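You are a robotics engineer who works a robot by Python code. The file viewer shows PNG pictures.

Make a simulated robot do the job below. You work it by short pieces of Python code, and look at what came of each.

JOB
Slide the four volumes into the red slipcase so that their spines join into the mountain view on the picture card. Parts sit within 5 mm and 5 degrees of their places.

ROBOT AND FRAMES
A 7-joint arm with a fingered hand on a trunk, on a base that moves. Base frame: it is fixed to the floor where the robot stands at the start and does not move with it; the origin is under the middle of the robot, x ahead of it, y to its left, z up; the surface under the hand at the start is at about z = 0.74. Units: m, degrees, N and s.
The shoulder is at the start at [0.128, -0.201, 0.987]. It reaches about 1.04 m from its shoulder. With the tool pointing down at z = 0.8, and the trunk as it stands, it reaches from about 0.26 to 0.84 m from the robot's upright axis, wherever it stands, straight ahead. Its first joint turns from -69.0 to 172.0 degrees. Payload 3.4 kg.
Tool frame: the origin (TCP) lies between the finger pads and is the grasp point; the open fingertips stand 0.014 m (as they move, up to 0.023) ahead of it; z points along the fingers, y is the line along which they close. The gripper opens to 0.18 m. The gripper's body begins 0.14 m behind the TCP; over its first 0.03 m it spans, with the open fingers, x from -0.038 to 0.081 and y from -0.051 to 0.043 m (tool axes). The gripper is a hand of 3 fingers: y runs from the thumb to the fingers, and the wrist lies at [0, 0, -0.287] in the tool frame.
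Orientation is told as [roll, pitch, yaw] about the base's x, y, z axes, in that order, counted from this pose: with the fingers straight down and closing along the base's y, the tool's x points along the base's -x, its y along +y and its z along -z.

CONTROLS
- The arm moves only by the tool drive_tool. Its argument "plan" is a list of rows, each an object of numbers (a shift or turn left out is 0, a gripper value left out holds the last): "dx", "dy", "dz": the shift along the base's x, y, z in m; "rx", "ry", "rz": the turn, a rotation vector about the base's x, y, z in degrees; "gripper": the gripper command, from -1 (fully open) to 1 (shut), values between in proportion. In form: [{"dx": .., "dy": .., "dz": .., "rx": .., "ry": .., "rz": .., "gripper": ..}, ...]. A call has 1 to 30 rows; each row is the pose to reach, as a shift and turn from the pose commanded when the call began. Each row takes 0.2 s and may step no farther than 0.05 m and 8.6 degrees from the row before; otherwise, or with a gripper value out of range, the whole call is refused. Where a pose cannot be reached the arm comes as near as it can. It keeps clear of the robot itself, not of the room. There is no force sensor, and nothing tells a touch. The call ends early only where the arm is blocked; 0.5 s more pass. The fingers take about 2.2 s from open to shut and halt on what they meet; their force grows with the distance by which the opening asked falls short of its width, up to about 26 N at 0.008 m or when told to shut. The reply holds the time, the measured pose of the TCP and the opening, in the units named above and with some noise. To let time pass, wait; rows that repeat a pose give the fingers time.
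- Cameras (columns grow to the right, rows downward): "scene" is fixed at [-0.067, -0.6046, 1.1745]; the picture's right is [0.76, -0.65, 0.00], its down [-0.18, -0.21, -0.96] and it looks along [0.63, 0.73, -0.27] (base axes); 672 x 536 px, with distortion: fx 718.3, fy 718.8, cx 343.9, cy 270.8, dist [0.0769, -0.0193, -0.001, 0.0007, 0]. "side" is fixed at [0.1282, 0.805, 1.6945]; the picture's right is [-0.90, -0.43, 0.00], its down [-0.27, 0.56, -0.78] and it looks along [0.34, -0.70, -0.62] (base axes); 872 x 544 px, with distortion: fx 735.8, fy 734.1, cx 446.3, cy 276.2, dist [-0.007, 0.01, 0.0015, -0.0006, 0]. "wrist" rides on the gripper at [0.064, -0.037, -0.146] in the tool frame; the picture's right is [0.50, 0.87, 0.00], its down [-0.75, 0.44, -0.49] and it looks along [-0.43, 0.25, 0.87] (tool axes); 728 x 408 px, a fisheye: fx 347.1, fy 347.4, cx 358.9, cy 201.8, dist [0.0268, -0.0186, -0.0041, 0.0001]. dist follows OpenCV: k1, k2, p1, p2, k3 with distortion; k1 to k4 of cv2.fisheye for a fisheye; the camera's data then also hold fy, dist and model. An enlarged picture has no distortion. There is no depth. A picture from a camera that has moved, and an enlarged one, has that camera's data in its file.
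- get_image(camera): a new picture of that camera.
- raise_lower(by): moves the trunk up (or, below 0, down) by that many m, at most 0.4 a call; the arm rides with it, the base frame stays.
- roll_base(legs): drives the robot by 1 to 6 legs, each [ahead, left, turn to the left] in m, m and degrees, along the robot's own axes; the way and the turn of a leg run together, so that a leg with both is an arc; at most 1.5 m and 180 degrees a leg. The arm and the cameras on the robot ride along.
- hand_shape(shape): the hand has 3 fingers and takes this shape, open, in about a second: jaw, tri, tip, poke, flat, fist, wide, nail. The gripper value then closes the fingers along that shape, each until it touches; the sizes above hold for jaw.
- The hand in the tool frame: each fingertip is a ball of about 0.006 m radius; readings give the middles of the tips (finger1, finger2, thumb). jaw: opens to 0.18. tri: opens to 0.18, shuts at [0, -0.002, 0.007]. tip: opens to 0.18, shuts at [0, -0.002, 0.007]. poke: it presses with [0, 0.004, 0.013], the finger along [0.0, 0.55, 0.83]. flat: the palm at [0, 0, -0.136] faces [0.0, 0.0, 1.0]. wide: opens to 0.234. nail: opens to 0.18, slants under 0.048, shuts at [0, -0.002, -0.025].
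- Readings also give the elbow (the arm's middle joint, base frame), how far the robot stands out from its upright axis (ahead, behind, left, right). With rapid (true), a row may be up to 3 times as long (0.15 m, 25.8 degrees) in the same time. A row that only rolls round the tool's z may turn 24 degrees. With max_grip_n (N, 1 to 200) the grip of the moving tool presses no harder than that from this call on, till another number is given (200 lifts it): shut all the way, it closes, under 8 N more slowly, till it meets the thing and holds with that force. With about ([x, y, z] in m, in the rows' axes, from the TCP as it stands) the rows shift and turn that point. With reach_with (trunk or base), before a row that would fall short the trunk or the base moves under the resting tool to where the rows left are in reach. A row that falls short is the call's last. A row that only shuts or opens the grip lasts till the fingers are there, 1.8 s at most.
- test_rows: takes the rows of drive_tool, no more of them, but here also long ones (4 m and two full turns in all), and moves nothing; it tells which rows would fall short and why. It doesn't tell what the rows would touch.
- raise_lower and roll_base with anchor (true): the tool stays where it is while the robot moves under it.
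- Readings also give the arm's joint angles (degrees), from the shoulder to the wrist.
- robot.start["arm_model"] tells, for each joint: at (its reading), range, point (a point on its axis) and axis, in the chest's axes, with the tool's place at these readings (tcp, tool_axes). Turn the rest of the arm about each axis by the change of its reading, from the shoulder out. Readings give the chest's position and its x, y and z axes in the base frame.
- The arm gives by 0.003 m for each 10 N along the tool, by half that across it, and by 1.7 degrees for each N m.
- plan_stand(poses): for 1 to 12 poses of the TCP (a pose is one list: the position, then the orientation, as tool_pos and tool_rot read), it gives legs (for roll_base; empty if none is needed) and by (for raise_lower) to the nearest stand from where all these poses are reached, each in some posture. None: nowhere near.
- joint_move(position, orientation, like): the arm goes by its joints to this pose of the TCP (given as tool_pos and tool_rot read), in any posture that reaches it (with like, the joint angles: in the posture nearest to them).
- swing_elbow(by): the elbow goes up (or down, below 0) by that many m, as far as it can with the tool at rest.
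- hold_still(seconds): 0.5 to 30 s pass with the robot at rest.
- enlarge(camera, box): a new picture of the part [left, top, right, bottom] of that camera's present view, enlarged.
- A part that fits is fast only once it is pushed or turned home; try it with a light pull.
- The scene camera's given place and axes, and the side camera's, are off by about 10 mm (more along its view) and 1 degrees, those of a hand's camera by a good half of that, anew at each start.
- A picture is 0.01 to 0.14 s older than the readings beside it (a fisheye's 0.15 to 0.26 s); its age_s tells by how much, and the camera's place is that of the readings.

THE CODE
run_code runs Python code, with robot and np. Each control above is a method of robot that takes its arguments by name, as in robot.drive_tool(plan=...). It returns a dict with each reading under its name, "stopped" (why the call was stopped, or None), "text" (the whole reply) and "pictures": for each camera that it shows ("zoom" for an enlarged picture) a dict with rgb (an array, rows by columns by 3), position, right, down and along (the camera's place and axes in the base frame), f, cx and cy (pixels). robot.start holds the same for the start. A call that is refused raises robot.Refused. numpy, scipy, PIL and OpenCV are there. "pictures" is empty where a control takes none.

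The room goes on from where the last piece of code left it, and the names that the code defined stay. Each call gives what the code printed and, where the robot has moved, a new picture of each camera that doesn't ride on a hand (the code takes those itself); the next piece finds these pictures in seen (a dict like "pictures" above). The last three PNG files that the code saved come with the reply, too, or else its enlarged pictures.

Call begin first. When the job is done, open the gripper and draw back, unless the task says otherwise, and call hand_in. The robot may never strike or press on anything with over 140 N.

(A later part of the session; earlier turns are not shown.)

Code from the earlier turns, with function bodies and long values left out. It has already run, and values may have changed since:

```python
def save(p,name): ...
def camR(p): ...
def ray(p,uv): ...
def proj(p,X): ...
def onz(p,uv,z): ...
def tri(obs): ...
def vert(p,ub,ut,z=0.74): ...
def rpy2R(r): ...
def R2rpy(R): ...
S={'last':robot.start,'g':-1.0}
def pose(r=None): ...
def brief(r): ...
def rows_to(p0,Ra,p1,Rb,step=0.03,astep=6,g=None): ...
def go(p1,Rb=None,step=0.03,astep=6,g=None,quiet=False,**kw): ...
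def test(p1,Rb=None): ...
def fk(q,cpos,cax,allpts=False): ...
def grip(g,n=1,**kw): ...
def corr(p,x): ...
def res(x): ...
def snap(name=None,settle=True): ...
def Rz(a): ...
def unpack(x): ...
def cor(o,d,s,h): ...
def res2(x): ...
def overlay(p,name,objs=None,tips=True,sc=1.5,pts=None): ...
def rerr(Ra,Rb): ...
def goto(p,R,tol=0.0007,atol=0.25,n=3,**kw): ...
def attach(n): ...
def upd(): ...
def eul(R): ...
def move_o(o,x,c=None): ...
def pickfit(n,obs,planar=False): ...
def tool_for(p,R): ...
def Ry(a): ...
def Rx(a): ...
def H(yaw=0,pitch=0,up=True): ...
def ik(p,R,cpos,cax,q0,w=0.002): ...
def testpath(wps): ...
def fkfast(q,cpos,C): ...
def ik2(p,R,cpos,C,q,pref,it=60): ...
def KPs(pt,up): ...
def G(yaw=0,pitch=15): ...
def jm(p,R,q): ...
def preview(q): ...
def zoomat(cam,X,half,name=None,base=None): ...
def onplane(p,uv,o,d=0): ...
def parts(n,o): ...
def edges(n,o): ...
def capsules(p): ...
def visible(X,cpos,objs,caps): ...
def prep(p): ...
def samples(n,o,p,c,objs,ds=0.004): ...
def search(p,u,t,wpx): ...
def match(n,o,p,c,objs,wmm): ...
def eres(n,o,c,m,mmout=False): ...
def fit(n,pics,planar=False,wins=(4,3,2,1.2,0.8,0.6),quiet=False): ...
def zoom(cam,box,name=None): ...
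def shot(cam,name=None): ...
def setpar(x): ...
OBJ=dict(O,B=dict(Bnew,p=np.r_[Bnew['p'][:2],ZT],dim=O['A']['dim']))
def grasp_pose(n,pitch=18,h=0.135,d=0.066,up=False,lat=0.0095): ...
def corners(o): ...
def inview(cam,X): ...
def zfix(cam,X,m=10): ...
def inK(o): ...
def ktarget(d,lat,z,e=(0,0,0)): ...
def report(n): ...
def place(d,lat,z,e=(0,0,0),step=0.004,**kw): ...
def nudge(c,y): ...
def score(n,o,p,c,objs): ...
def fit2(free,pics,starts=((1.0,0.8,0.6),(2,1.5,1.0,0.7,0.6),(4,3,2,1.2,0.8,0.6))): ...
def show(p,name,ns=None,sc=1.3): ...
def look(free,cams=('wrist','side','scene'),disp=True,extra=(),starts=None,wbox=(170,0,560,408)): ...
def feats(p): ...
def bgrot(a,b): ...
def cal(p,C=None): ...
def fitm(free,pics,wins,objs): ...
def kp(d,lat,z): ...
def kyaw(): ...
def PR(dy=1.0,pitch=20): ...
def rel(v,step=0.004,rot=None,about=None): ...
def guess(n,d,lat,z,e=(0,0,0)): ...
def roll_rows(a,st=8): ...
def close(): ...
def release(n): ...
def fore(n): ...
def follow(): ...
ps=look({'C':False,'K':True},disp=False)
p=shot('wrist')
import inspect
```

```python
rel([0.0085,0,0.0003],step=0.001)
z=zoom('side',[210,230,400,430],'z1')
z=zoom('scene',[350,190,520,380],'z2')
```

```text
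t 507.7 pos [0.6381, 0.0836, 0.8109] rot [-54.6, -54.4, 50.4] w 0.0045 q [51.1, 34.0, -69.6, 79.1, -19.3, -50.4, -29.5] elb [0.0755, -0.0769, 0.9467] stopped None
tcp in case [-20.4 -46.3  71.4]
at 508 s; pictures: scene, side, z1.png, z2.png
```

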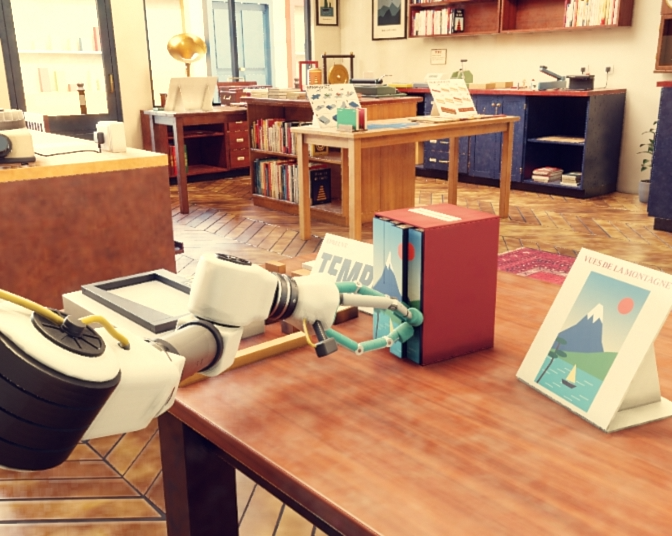

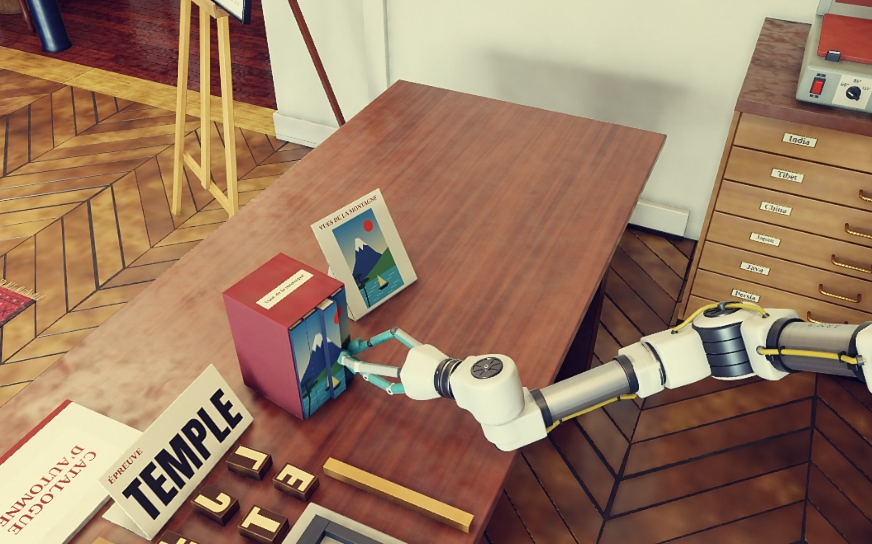

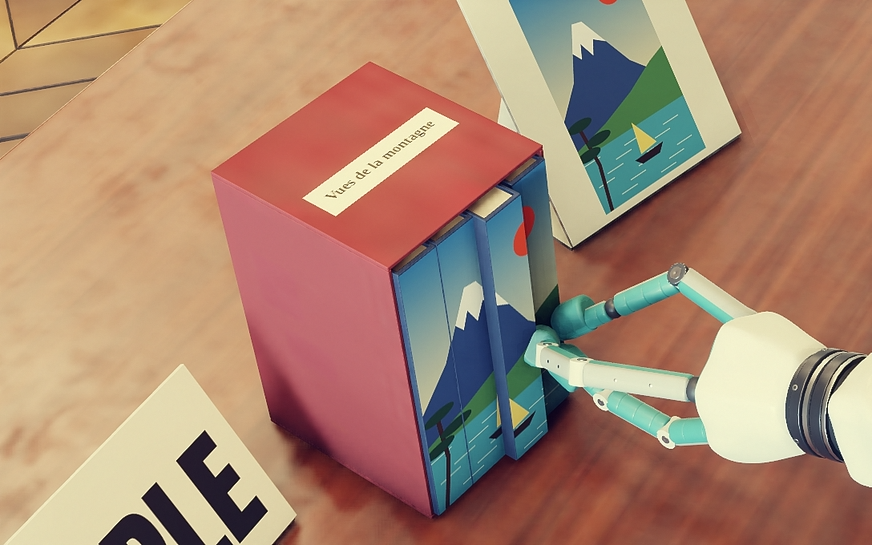

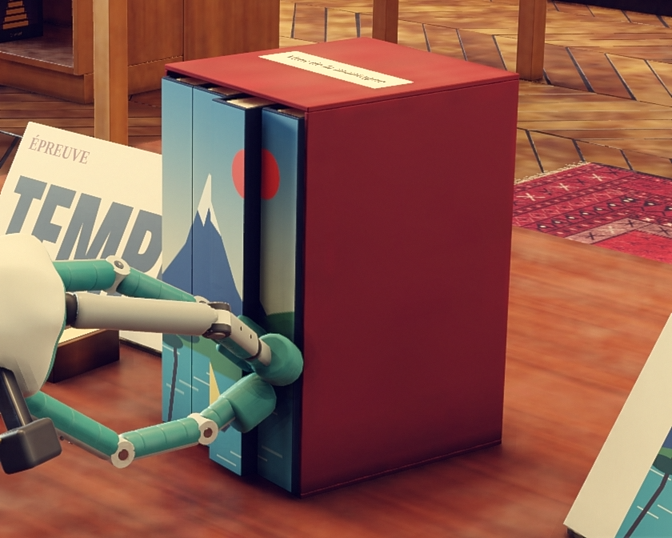

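```python
rel([-0.022,0,0.0],step=0.004)
rel([0,0.032,0.0],step=0.008)
rel([0.010,0,0.0],step=0.003)
rel([0.008,0,0.0],step=0.001)
z=zoom('side',[210,230,400,430],'z1')
z=zoom('scene',[350,190,520,380],'z2')
```

```text
t 509.4 pos [0.6174, 0.0877, 0.8103] rot [-54.5, -54.5, 50.4] w 0.004 q [49.3, 35.7, -69.3, 83.8, -19.9, -53.2, -29.5] elb [0.0698, -0.0888, 0.9407] stopped None
tcp in case [-41.5 -45.6  70.8]
t 510.6 pos [0.6223, 0.1186, 0.8114] rot [-54.4, -54.5, 50.3] w 0.0037 q [49.9, 31.9, -69.7, 82.1, -20.3, -55.1, -30.2] elb [0.0752, -0.0661, 0.9347] stopped None
tcp in case [-41.7 -14.3  71.9]
t 511.7 pos [0.633, 0.1169, 0.8108] rot [-54.4, -54.5, 50.5] w 0.0037 q [50.7, 31.1, -69.6, 80.0, -20.0, -53.9, -30.3] elb [0.0806, -0.0598, 0.9368] stopped None
tcp in case [-30.9 -14.3  71.3]
t 513.8 pos [0.6384, 0.1167, 0.812] rot [-54.4, -54.5, 50.5] w 0.0055 q [51.2, 30.5, -69.5, 78.3, -19.7, -52.9, -30.4] elb [0.0822, -0.0579, 0.9366] stopped None
tcp in case [-25.5 -13.6  72.5]
at 514 s; pictures: scene, side, z1.png, z2.png
```

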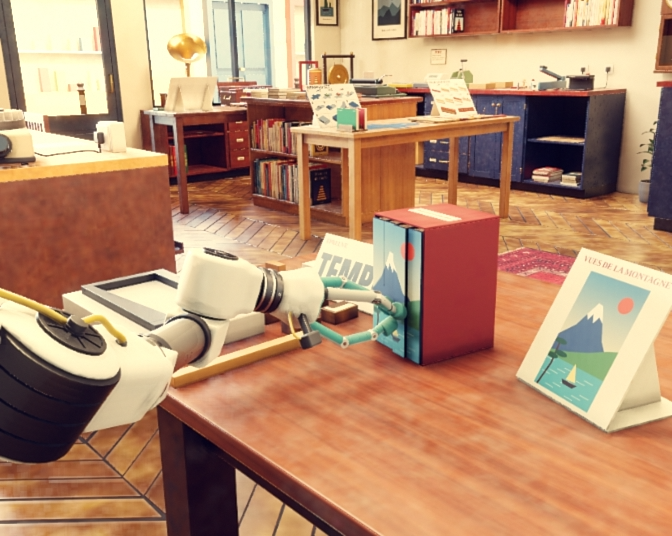

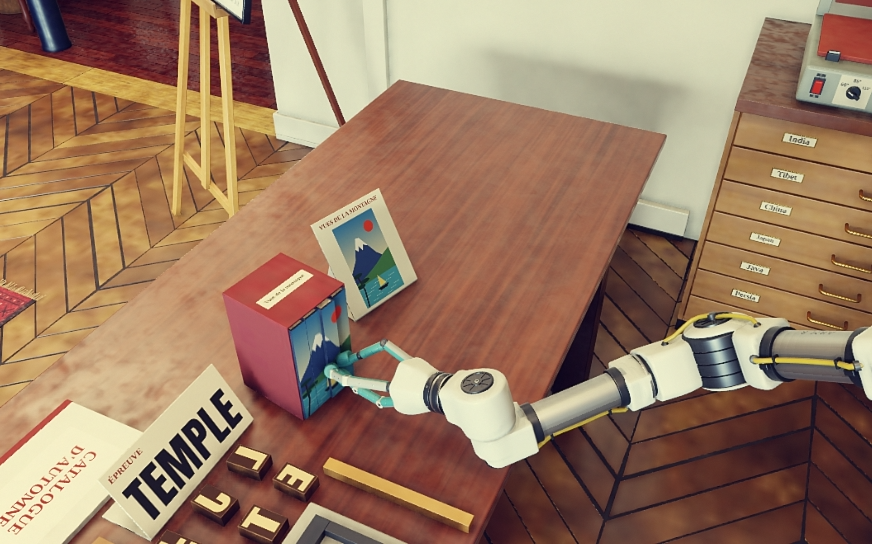

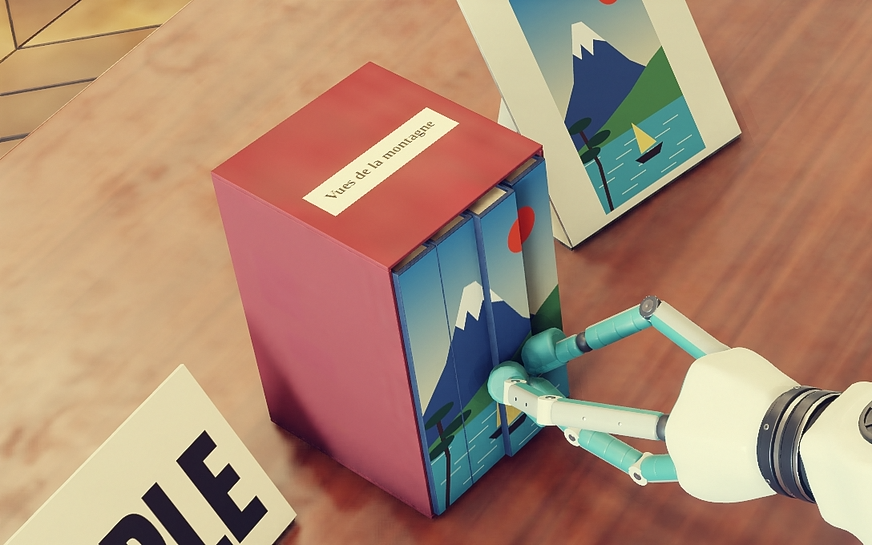

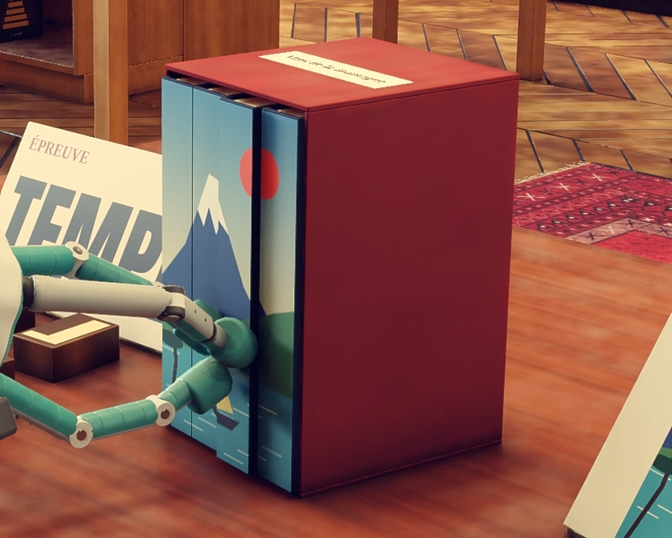

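```python
rel([0.0045,0,0.0],step=0.001)
z=zoom('side',[210,230,400,430],'z1')
z=zoom('scene',[350,190,520,380],'z2')
```

```text
t 515.2 pos [0.6435, 0.1151, 0.8108] rot [-54.5, -54.5, 50.2] w 0.0037 q [51.5, 30.1, -69.5, 77.3, -19.7, -52.3, -30.4] elb [0.0895, -0.055, 0.9385] stopped None
tcp in case [-20.2 -14.3  71.3]
at 515 s; pictures: scene, side, z1.png, z2.png
```

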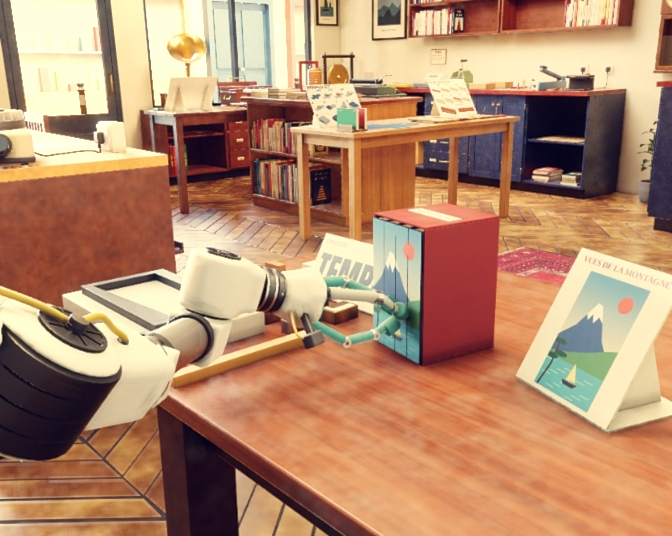

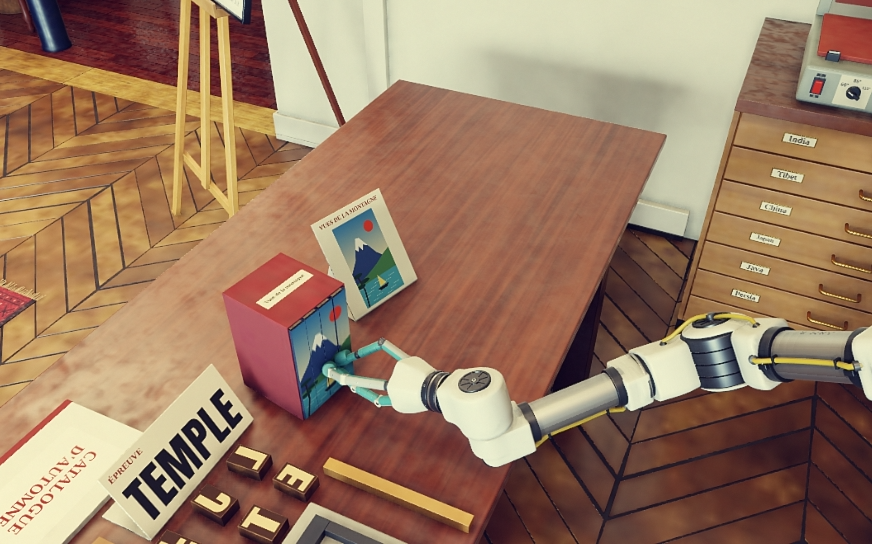

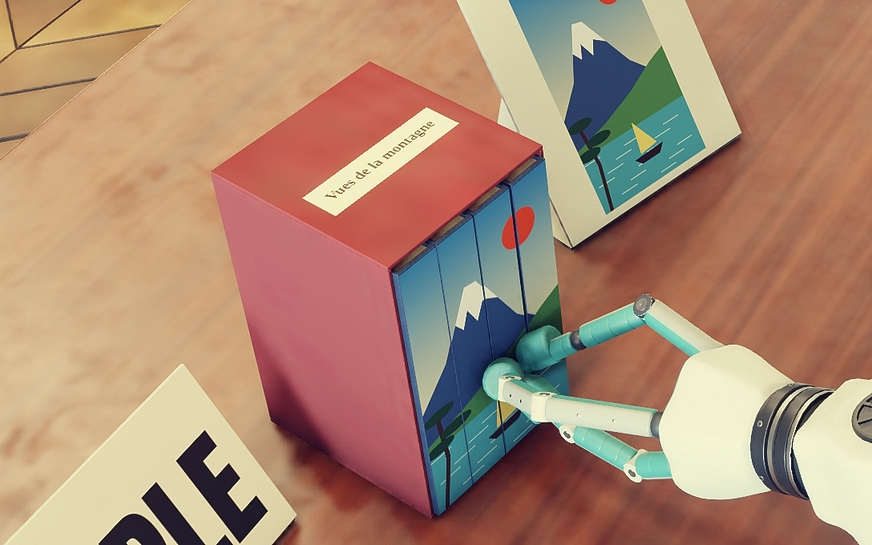

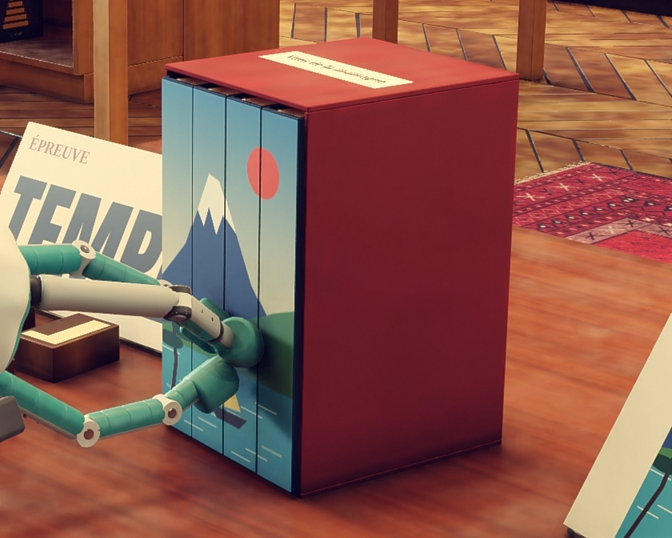

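```python
rel([-0.012,0,0.0],step=0.004)
rel([0,-0.031,0.0],step=0.008)
rel([0.009,0,0.0],step=0.003)
rel([0.0035,0,0.0],step=0.0007)
z=zoom('side',[210,230,400,430],'z1')
z=zoom('scene',[350,190,520,380],'z2')
```

```text
t 516.4 pos [0.6333, 0.1179, 0.8106] rot [-54.4, -54.6, 50.4] w 0.0039 q [50.6, 30.9, -69.4, 79.7, -20.1, -53.7, -30.5] elb [0.0807, -0.0627, 0.9371] stopped None
tcp in case [-30.7 -13.2  71.1]
t 517.6 pos [0.6277, 0.0869, 0.8107] rot [-54.4, -54.5, 50.4] w 0.0038 q [50.4, 34.9, -69.8, 81.6, -19.5, -52.0, -29.3] elb [0.0714, -0.0809, 0.941] stopped None
tcp in case [-31.2 -44.7  71.2]
t 518.7 pos [0.637, 0.0846, 0.8093] rot [-54.4, -54.4, 50.3] w 0.0038 q [51.1, 34.2, -69.7, 79.6, -19.2, -50.8, -29.4] elb [0.0769, -0.0802, 0.9451] stopped None
tcp in case [-21.7 -45.5  69.8]
t 519.9 pos [0.6392, 0.0848, 0.8114] rot [-54.4, -54.4, 50.3] w 0.0052 q [51.3, 34.0, -69.7, 79.2, -19.1, -50.6, -29.5] elb [0.0799, -0.0786, 0.9456] stopped None
tcp in case [-19.5 -44.9  71.9]
at 520 s; pictures: scene, side, z1.png, z2.png
```

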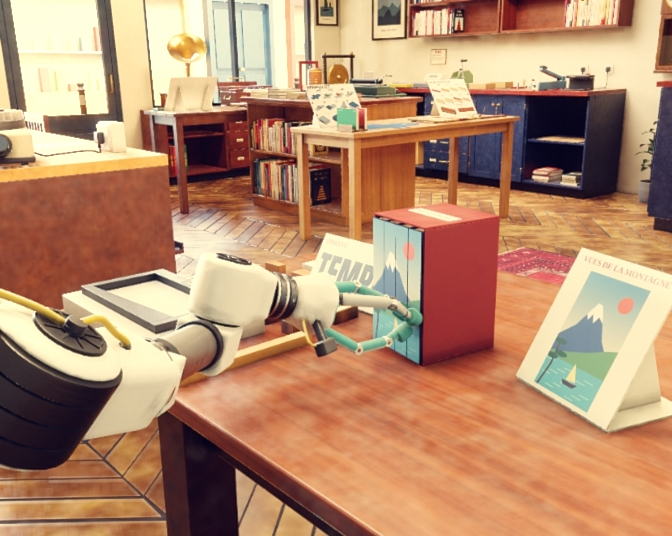

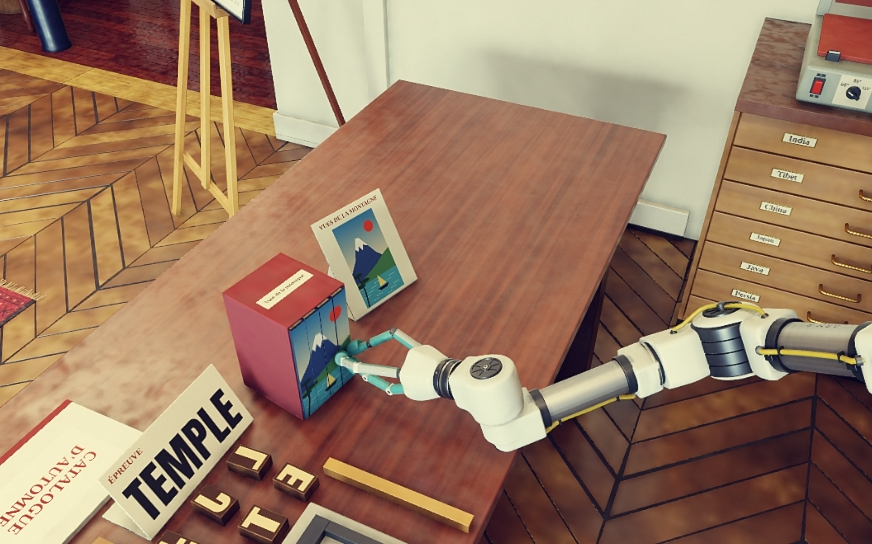

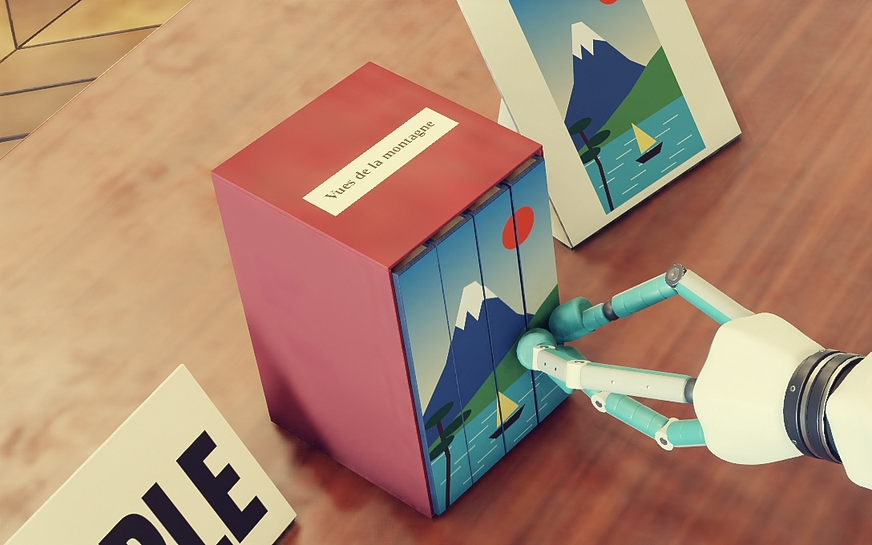

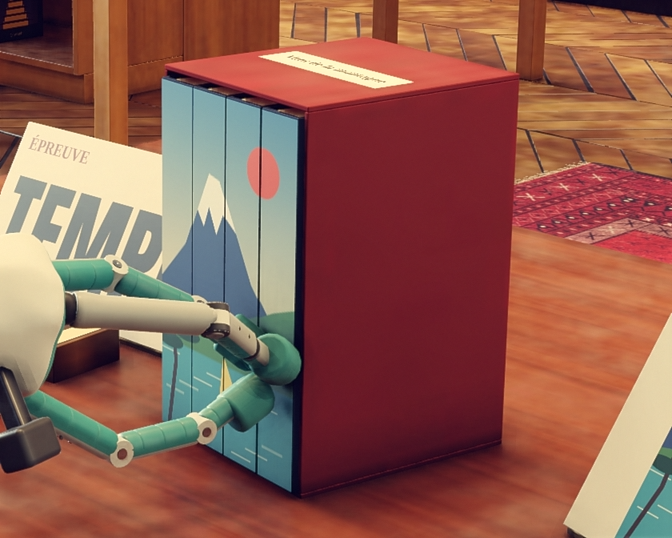

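```python
z0=zoom('scene',[350,190,520,380])
rel([0.0012,0,0.0],step=0.0006)
z1=zoom('scene',[350,190,520,380])
import cv2
def sh(a,b,box):
    x0,y0,x1,y1=box
    A=cv2.cvtColor(a['rgb'],cv2.COLOR_RGB2GRAY).astype(np.float32)[y0:y1,x0:x1];B=cv2.cvtColor(b['rgb'],cv2.COLOR_RGB2GRAY).astype(np.float32)[y0:y1,x0:x1]
    W=np.eye(2,3,dtype=np.float32)
    try:
        _,W=cv2.findTransformECC(A,B,W,cv2.MOTION_TRANSLATION)
    except Exception as e: return None
    return W[:,2].round(2)
print('label',sh(z0,z1,(250,45,420,95)),'C sun',sh(z0,z1,(264,140,290,210)),'D peak',sh(z0,z1,(196,170,222,250)))
rel([-0.07,0,0.015],step=0.01)
go(kp(-0.15,0.02,0.13),G(kyaw(),15))
grip(-1,3)
p=shot('wrist'); save(p,'w.png')
```

```text
t 520.6 pos [0.6395, 0.0851, 0.8117] rot [-54.5, -54.6, 50.3] w 0.0043 q [51.3, 33.9, -69.7, 79.0, -19.0, -50.5, -29.5] elb [0.0799, -0.0786, 0.9456] stopped None
tcp in case [-19.3 -44.6  72.2]
label [ 0.07 -0.03] C sun [-0.41  0.54] D peak [0.16 0.03]
t 522.7 pos [0.5727, 0.0955, 0.8257] rot [-54.4, -54.4, 50.4] w 0.0039 q [46.4, 39.5, -68.9, 94.7, -20.0, -59.9, -30.8] elb [0.0491, -0.1086, 0.9392] stopped None
tcp in case [-86.9 -45.2  86.2]
t 524.4 pos [0.5205, 0.1691, 0.8688] rot [-0.1, -74.8, -9.4] w 0.0038 q [38.4, 31.3, -61.9, 103.9, -29.6, -70.6, -8.8] elb [0.0303, -0.0648, 0.8897] stopped None
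g -1 w 0.1796 tips [[0.0828, 0.0489, 0.0071], [-0.0827, 0.0481, 0.0074], [-0.0002, -0.096, 0.007]] pos [0.5205, 0.1691, 0.8686] rot [-0.4, -74.9, -9.1] None
at 527 s; pictures: scene, side, w.png
```

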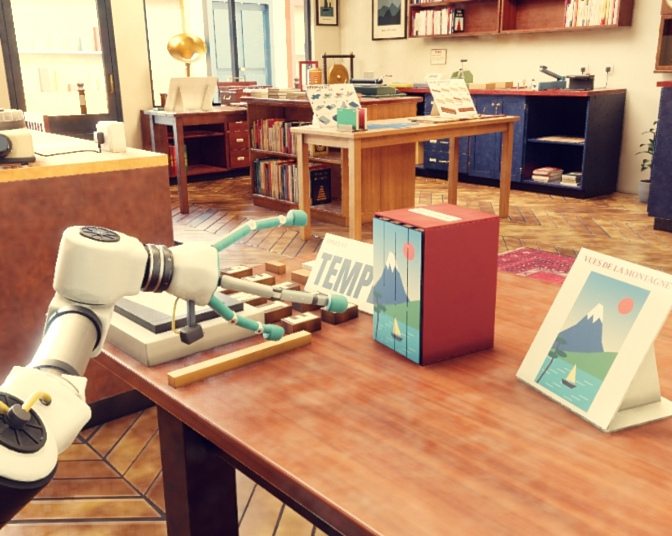

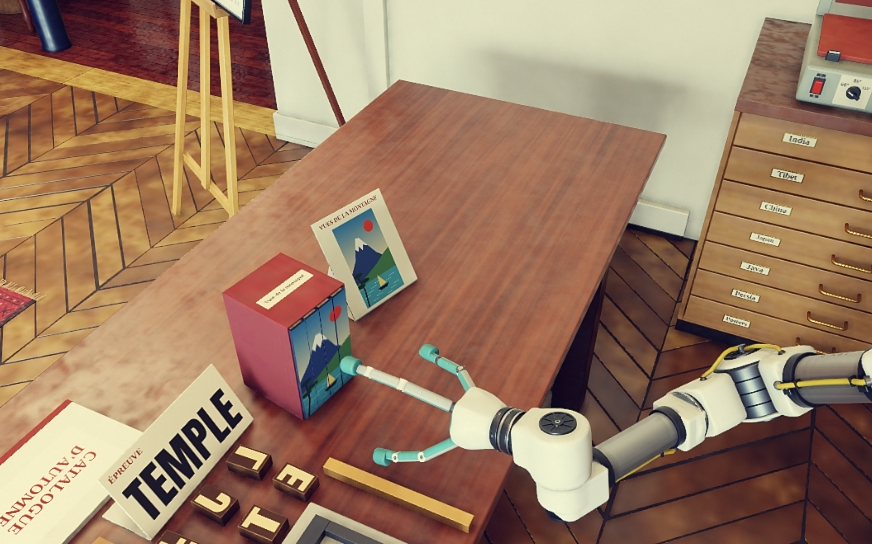

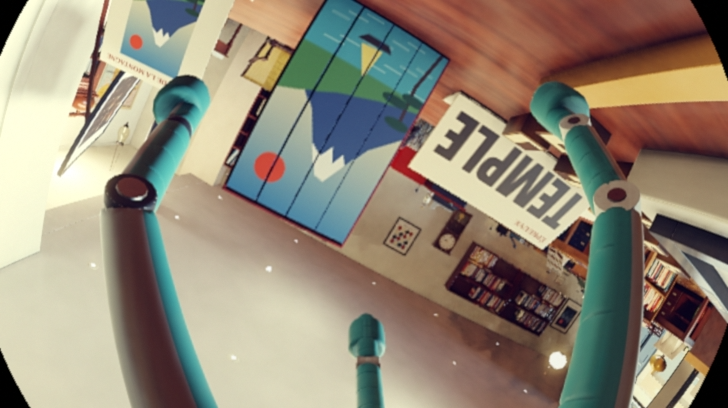

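```python
S['Bd']=-0.004
follow()
guess('C',-0.0043,-0.0452,0.0031)
try:
    look({'A':True,'D':True,'B':True,'C':True,'K':True},disp=False)
except Exception as e:
    print('err',e)
for n in 'ADBC': report(n)
z=zoom('side',[270,270,360,425],'z1')
z=zoom('scene',[360,200,450,375],'z2')
z=zoom('wrist',[200,0,470,260],'z3')
```

```text
A [0.6692 0.1719 0.7426] [  0.     0.   -10.71] moved [-0.2 -1.6  0. ]
D [0.6644 0.1427 0.7426] [ 0.    0.   -7.99] moved [0.3 1.9 0. ]
B [0.6598 0.1121 0.7426] [ 0.    0.   -9.71] moved [ 0.2 -1.2  0. ]
C [0.6548 0.0813 0.7426] [ 0.    0.   -9.33] moved [ 0.6 -0.7  0. ]
K [0.666  0.1259 0.7395] [ 0.   0.  -9.3] moved [ 0.2 -0.   0. ]
scores [6.046, 6.057, 6.058] cam [-0.  -0.1  0.3] [-0.07 -0.04 -0.01]
A in case: p [-4.2 45.9  3.1] rpy [ 0.    0.   -1.42]
   fore L bot [135.6  57.1   3.1]   fore L top [135.6  57.1 202.6]   fore R bot [134.9  27.8   3.1]   fore R top [134.9  27.8 202.6]   spine L bot [-3.9 60.6  3.1]   spine L top [ -3.9  60.6 202.6]
D in case: p [-4.2 16.3  3.1] rpy [0.   0.   1.31]
   fore L bot [134.9  34.1   3.1]   fore L top [134.9  34.1 202.6]   fore R bot [135.6   4.8   3.1]   fore R top [135.6   4.8 202.6]   spine L bot [-4.6 31.   3.1]   spine L top [ -4.6  31.  202.6]
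B in case: p [ -3.8 -14.6   3.1] rpy [ 0.    0.   -0.41]
   fore L bot [135.8  -1.    3.1]   fore L top [135.8  -1.  202.6]   fore R bot [135.6 -30.3   3.1]   fore R top [135.6 -30.3 202.6]   spine L bot [-3.7  0.1  3.1]   spine L top [ -3.7   0.1 202.6]
C in case: p [ -3.8 -45.8   3.1] rpy [ 0.    0.   -0.03]
   fore L bot [135.7 -31.2   3.1]   fore L top [135.7 -31.2 202.6]   fore R bot [135.7 -60.5   3.1]   fore R top [135.7 -60.5 202.6]   spine L bot [ -3.8 -31.2   3.1]   spine L top [ -3.8 -31.2 202.6]
at 527 s; pictures: scene, side, z1.png, z2.png, z3.png
```

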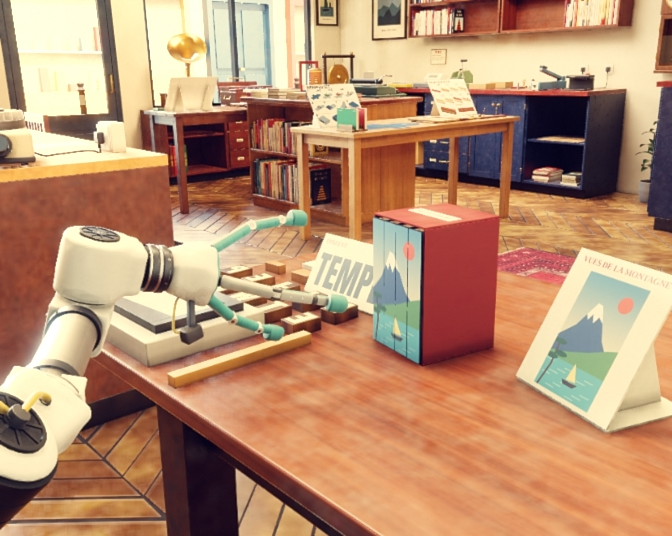

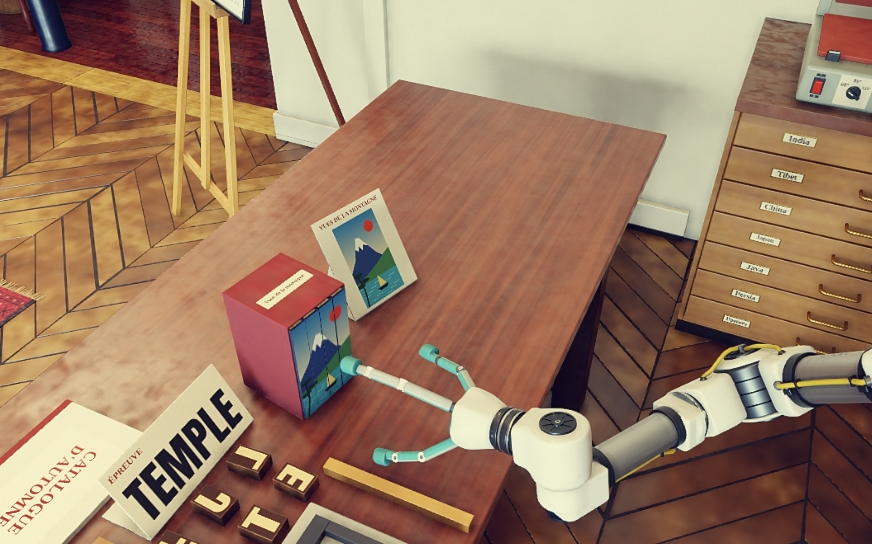

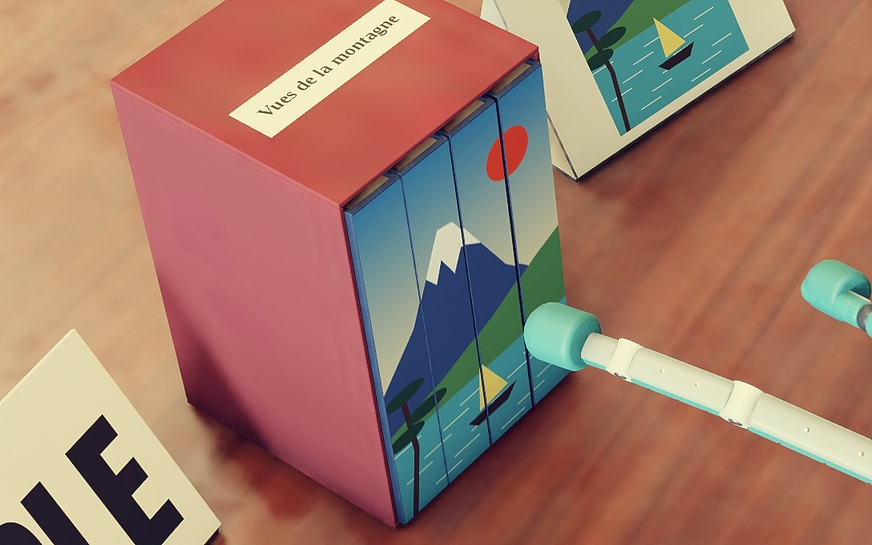

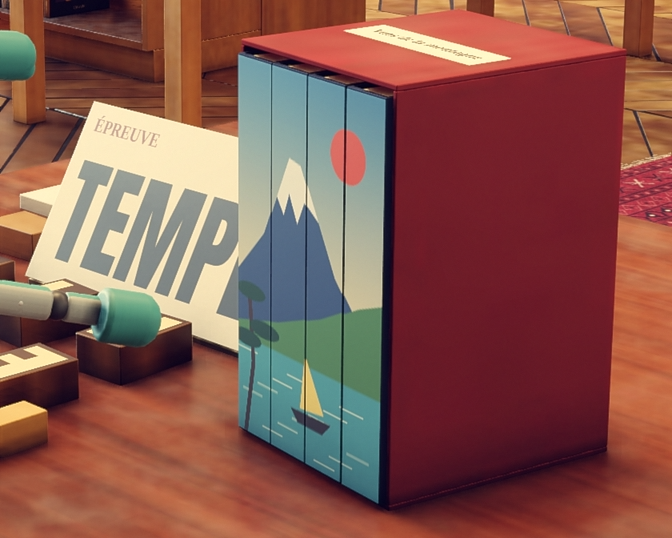

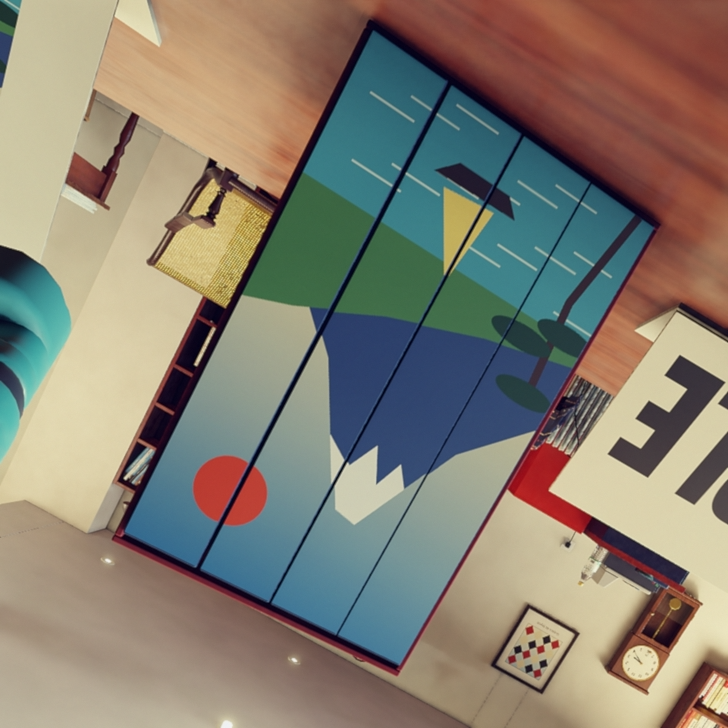

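```python
go(kp(-0.19,0.02,0.18),G(kyaw(),15))
r=robot.hold_still(seconds=2)
from PIL import Image
a=robot.start['pictures']; 
s=robot.get_image(camera='side')['pictures']['side']['rgb']; c=robot.get_image(camera='scene')['pictures']['scene']['rgb']
Image.fromarray(np.vstack([a['side']['rgb'],s])).save('cmp_side.png')
Image.fromarray(np.hstack([a['scene']['rgb'],c])).save('cmp_scene.png')
z=zoom('scene',[355,190,672,440],'z2')
```

```text
t 528.6 pos [0.4809, 0.177, 0.9197] rot [-0.4, -74.8, -9.0] w 0.1796 q [38.7, 32.3, -61.5, 114.6, -27.3, -79.2, -14.0] elb [0.0282, -0.0694, 0.8949] stopped None
at 531 s; pictures: scene, side, cmp_side.png, cmp_scene.png, z2.png
```

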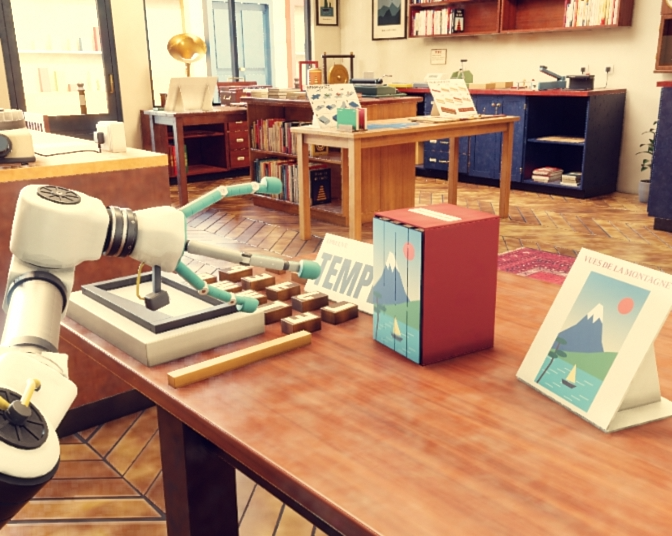

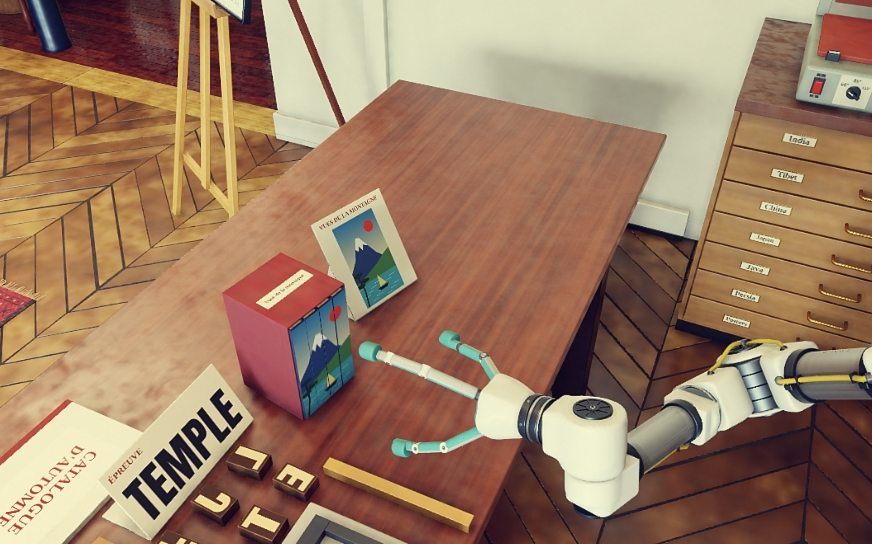

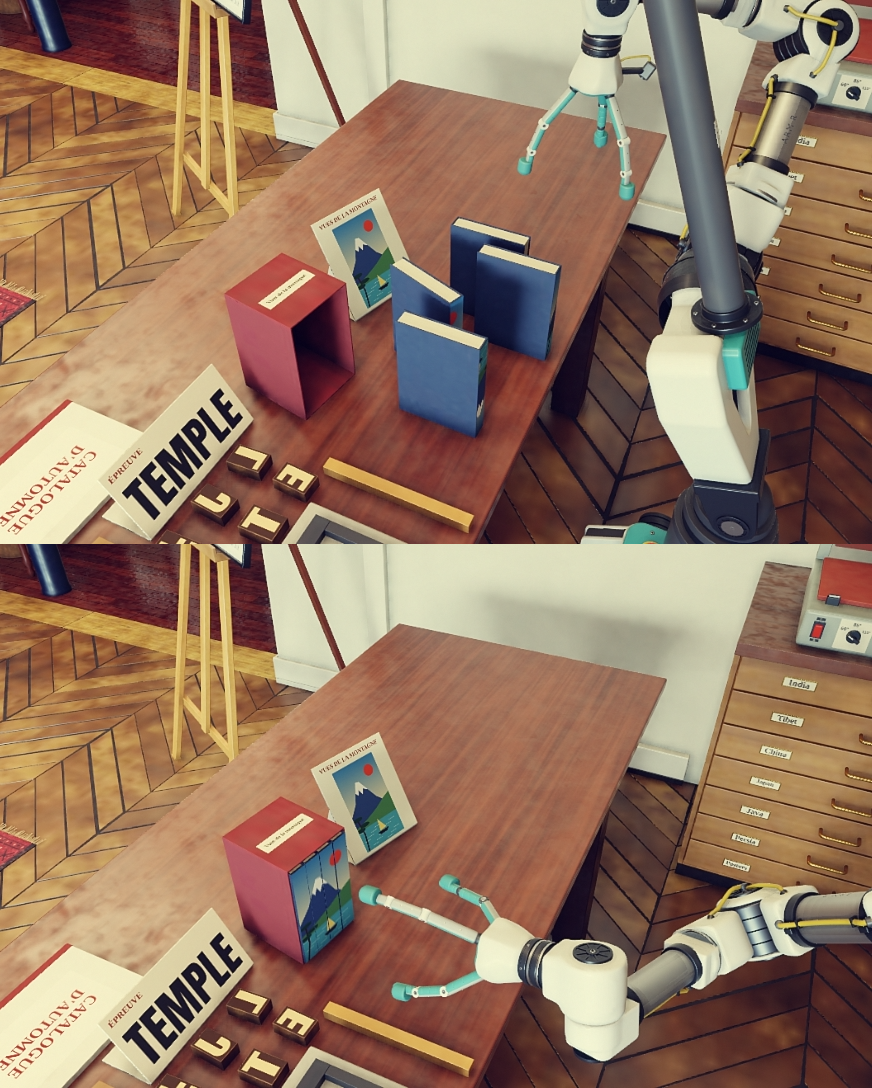

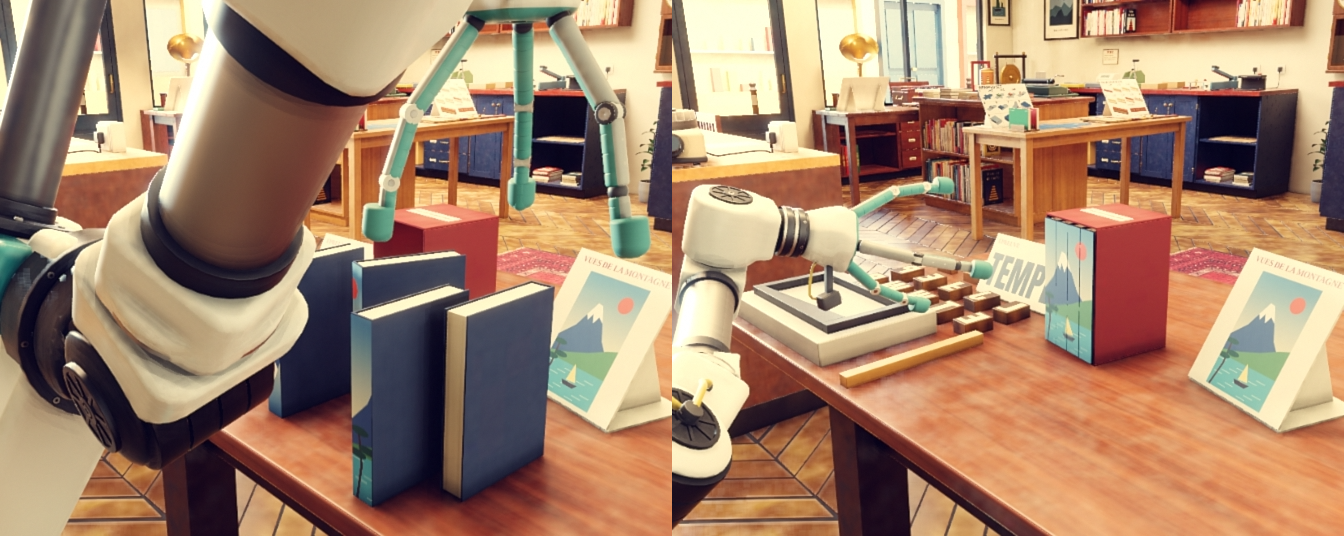

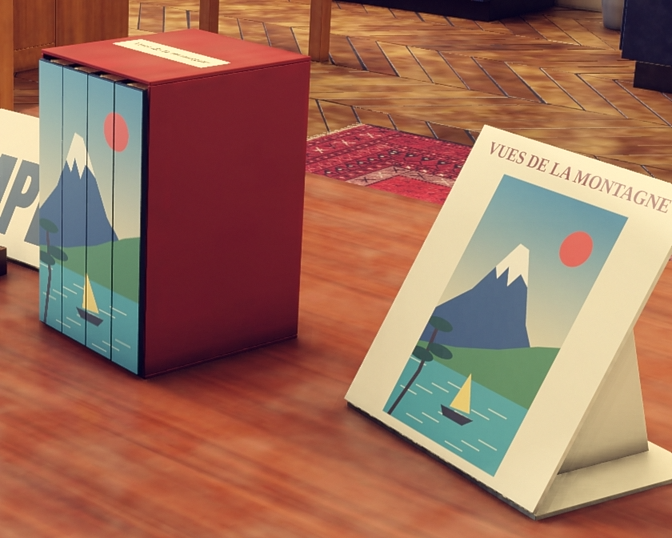

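Request:
hand_in()

```text
Handed in.
```

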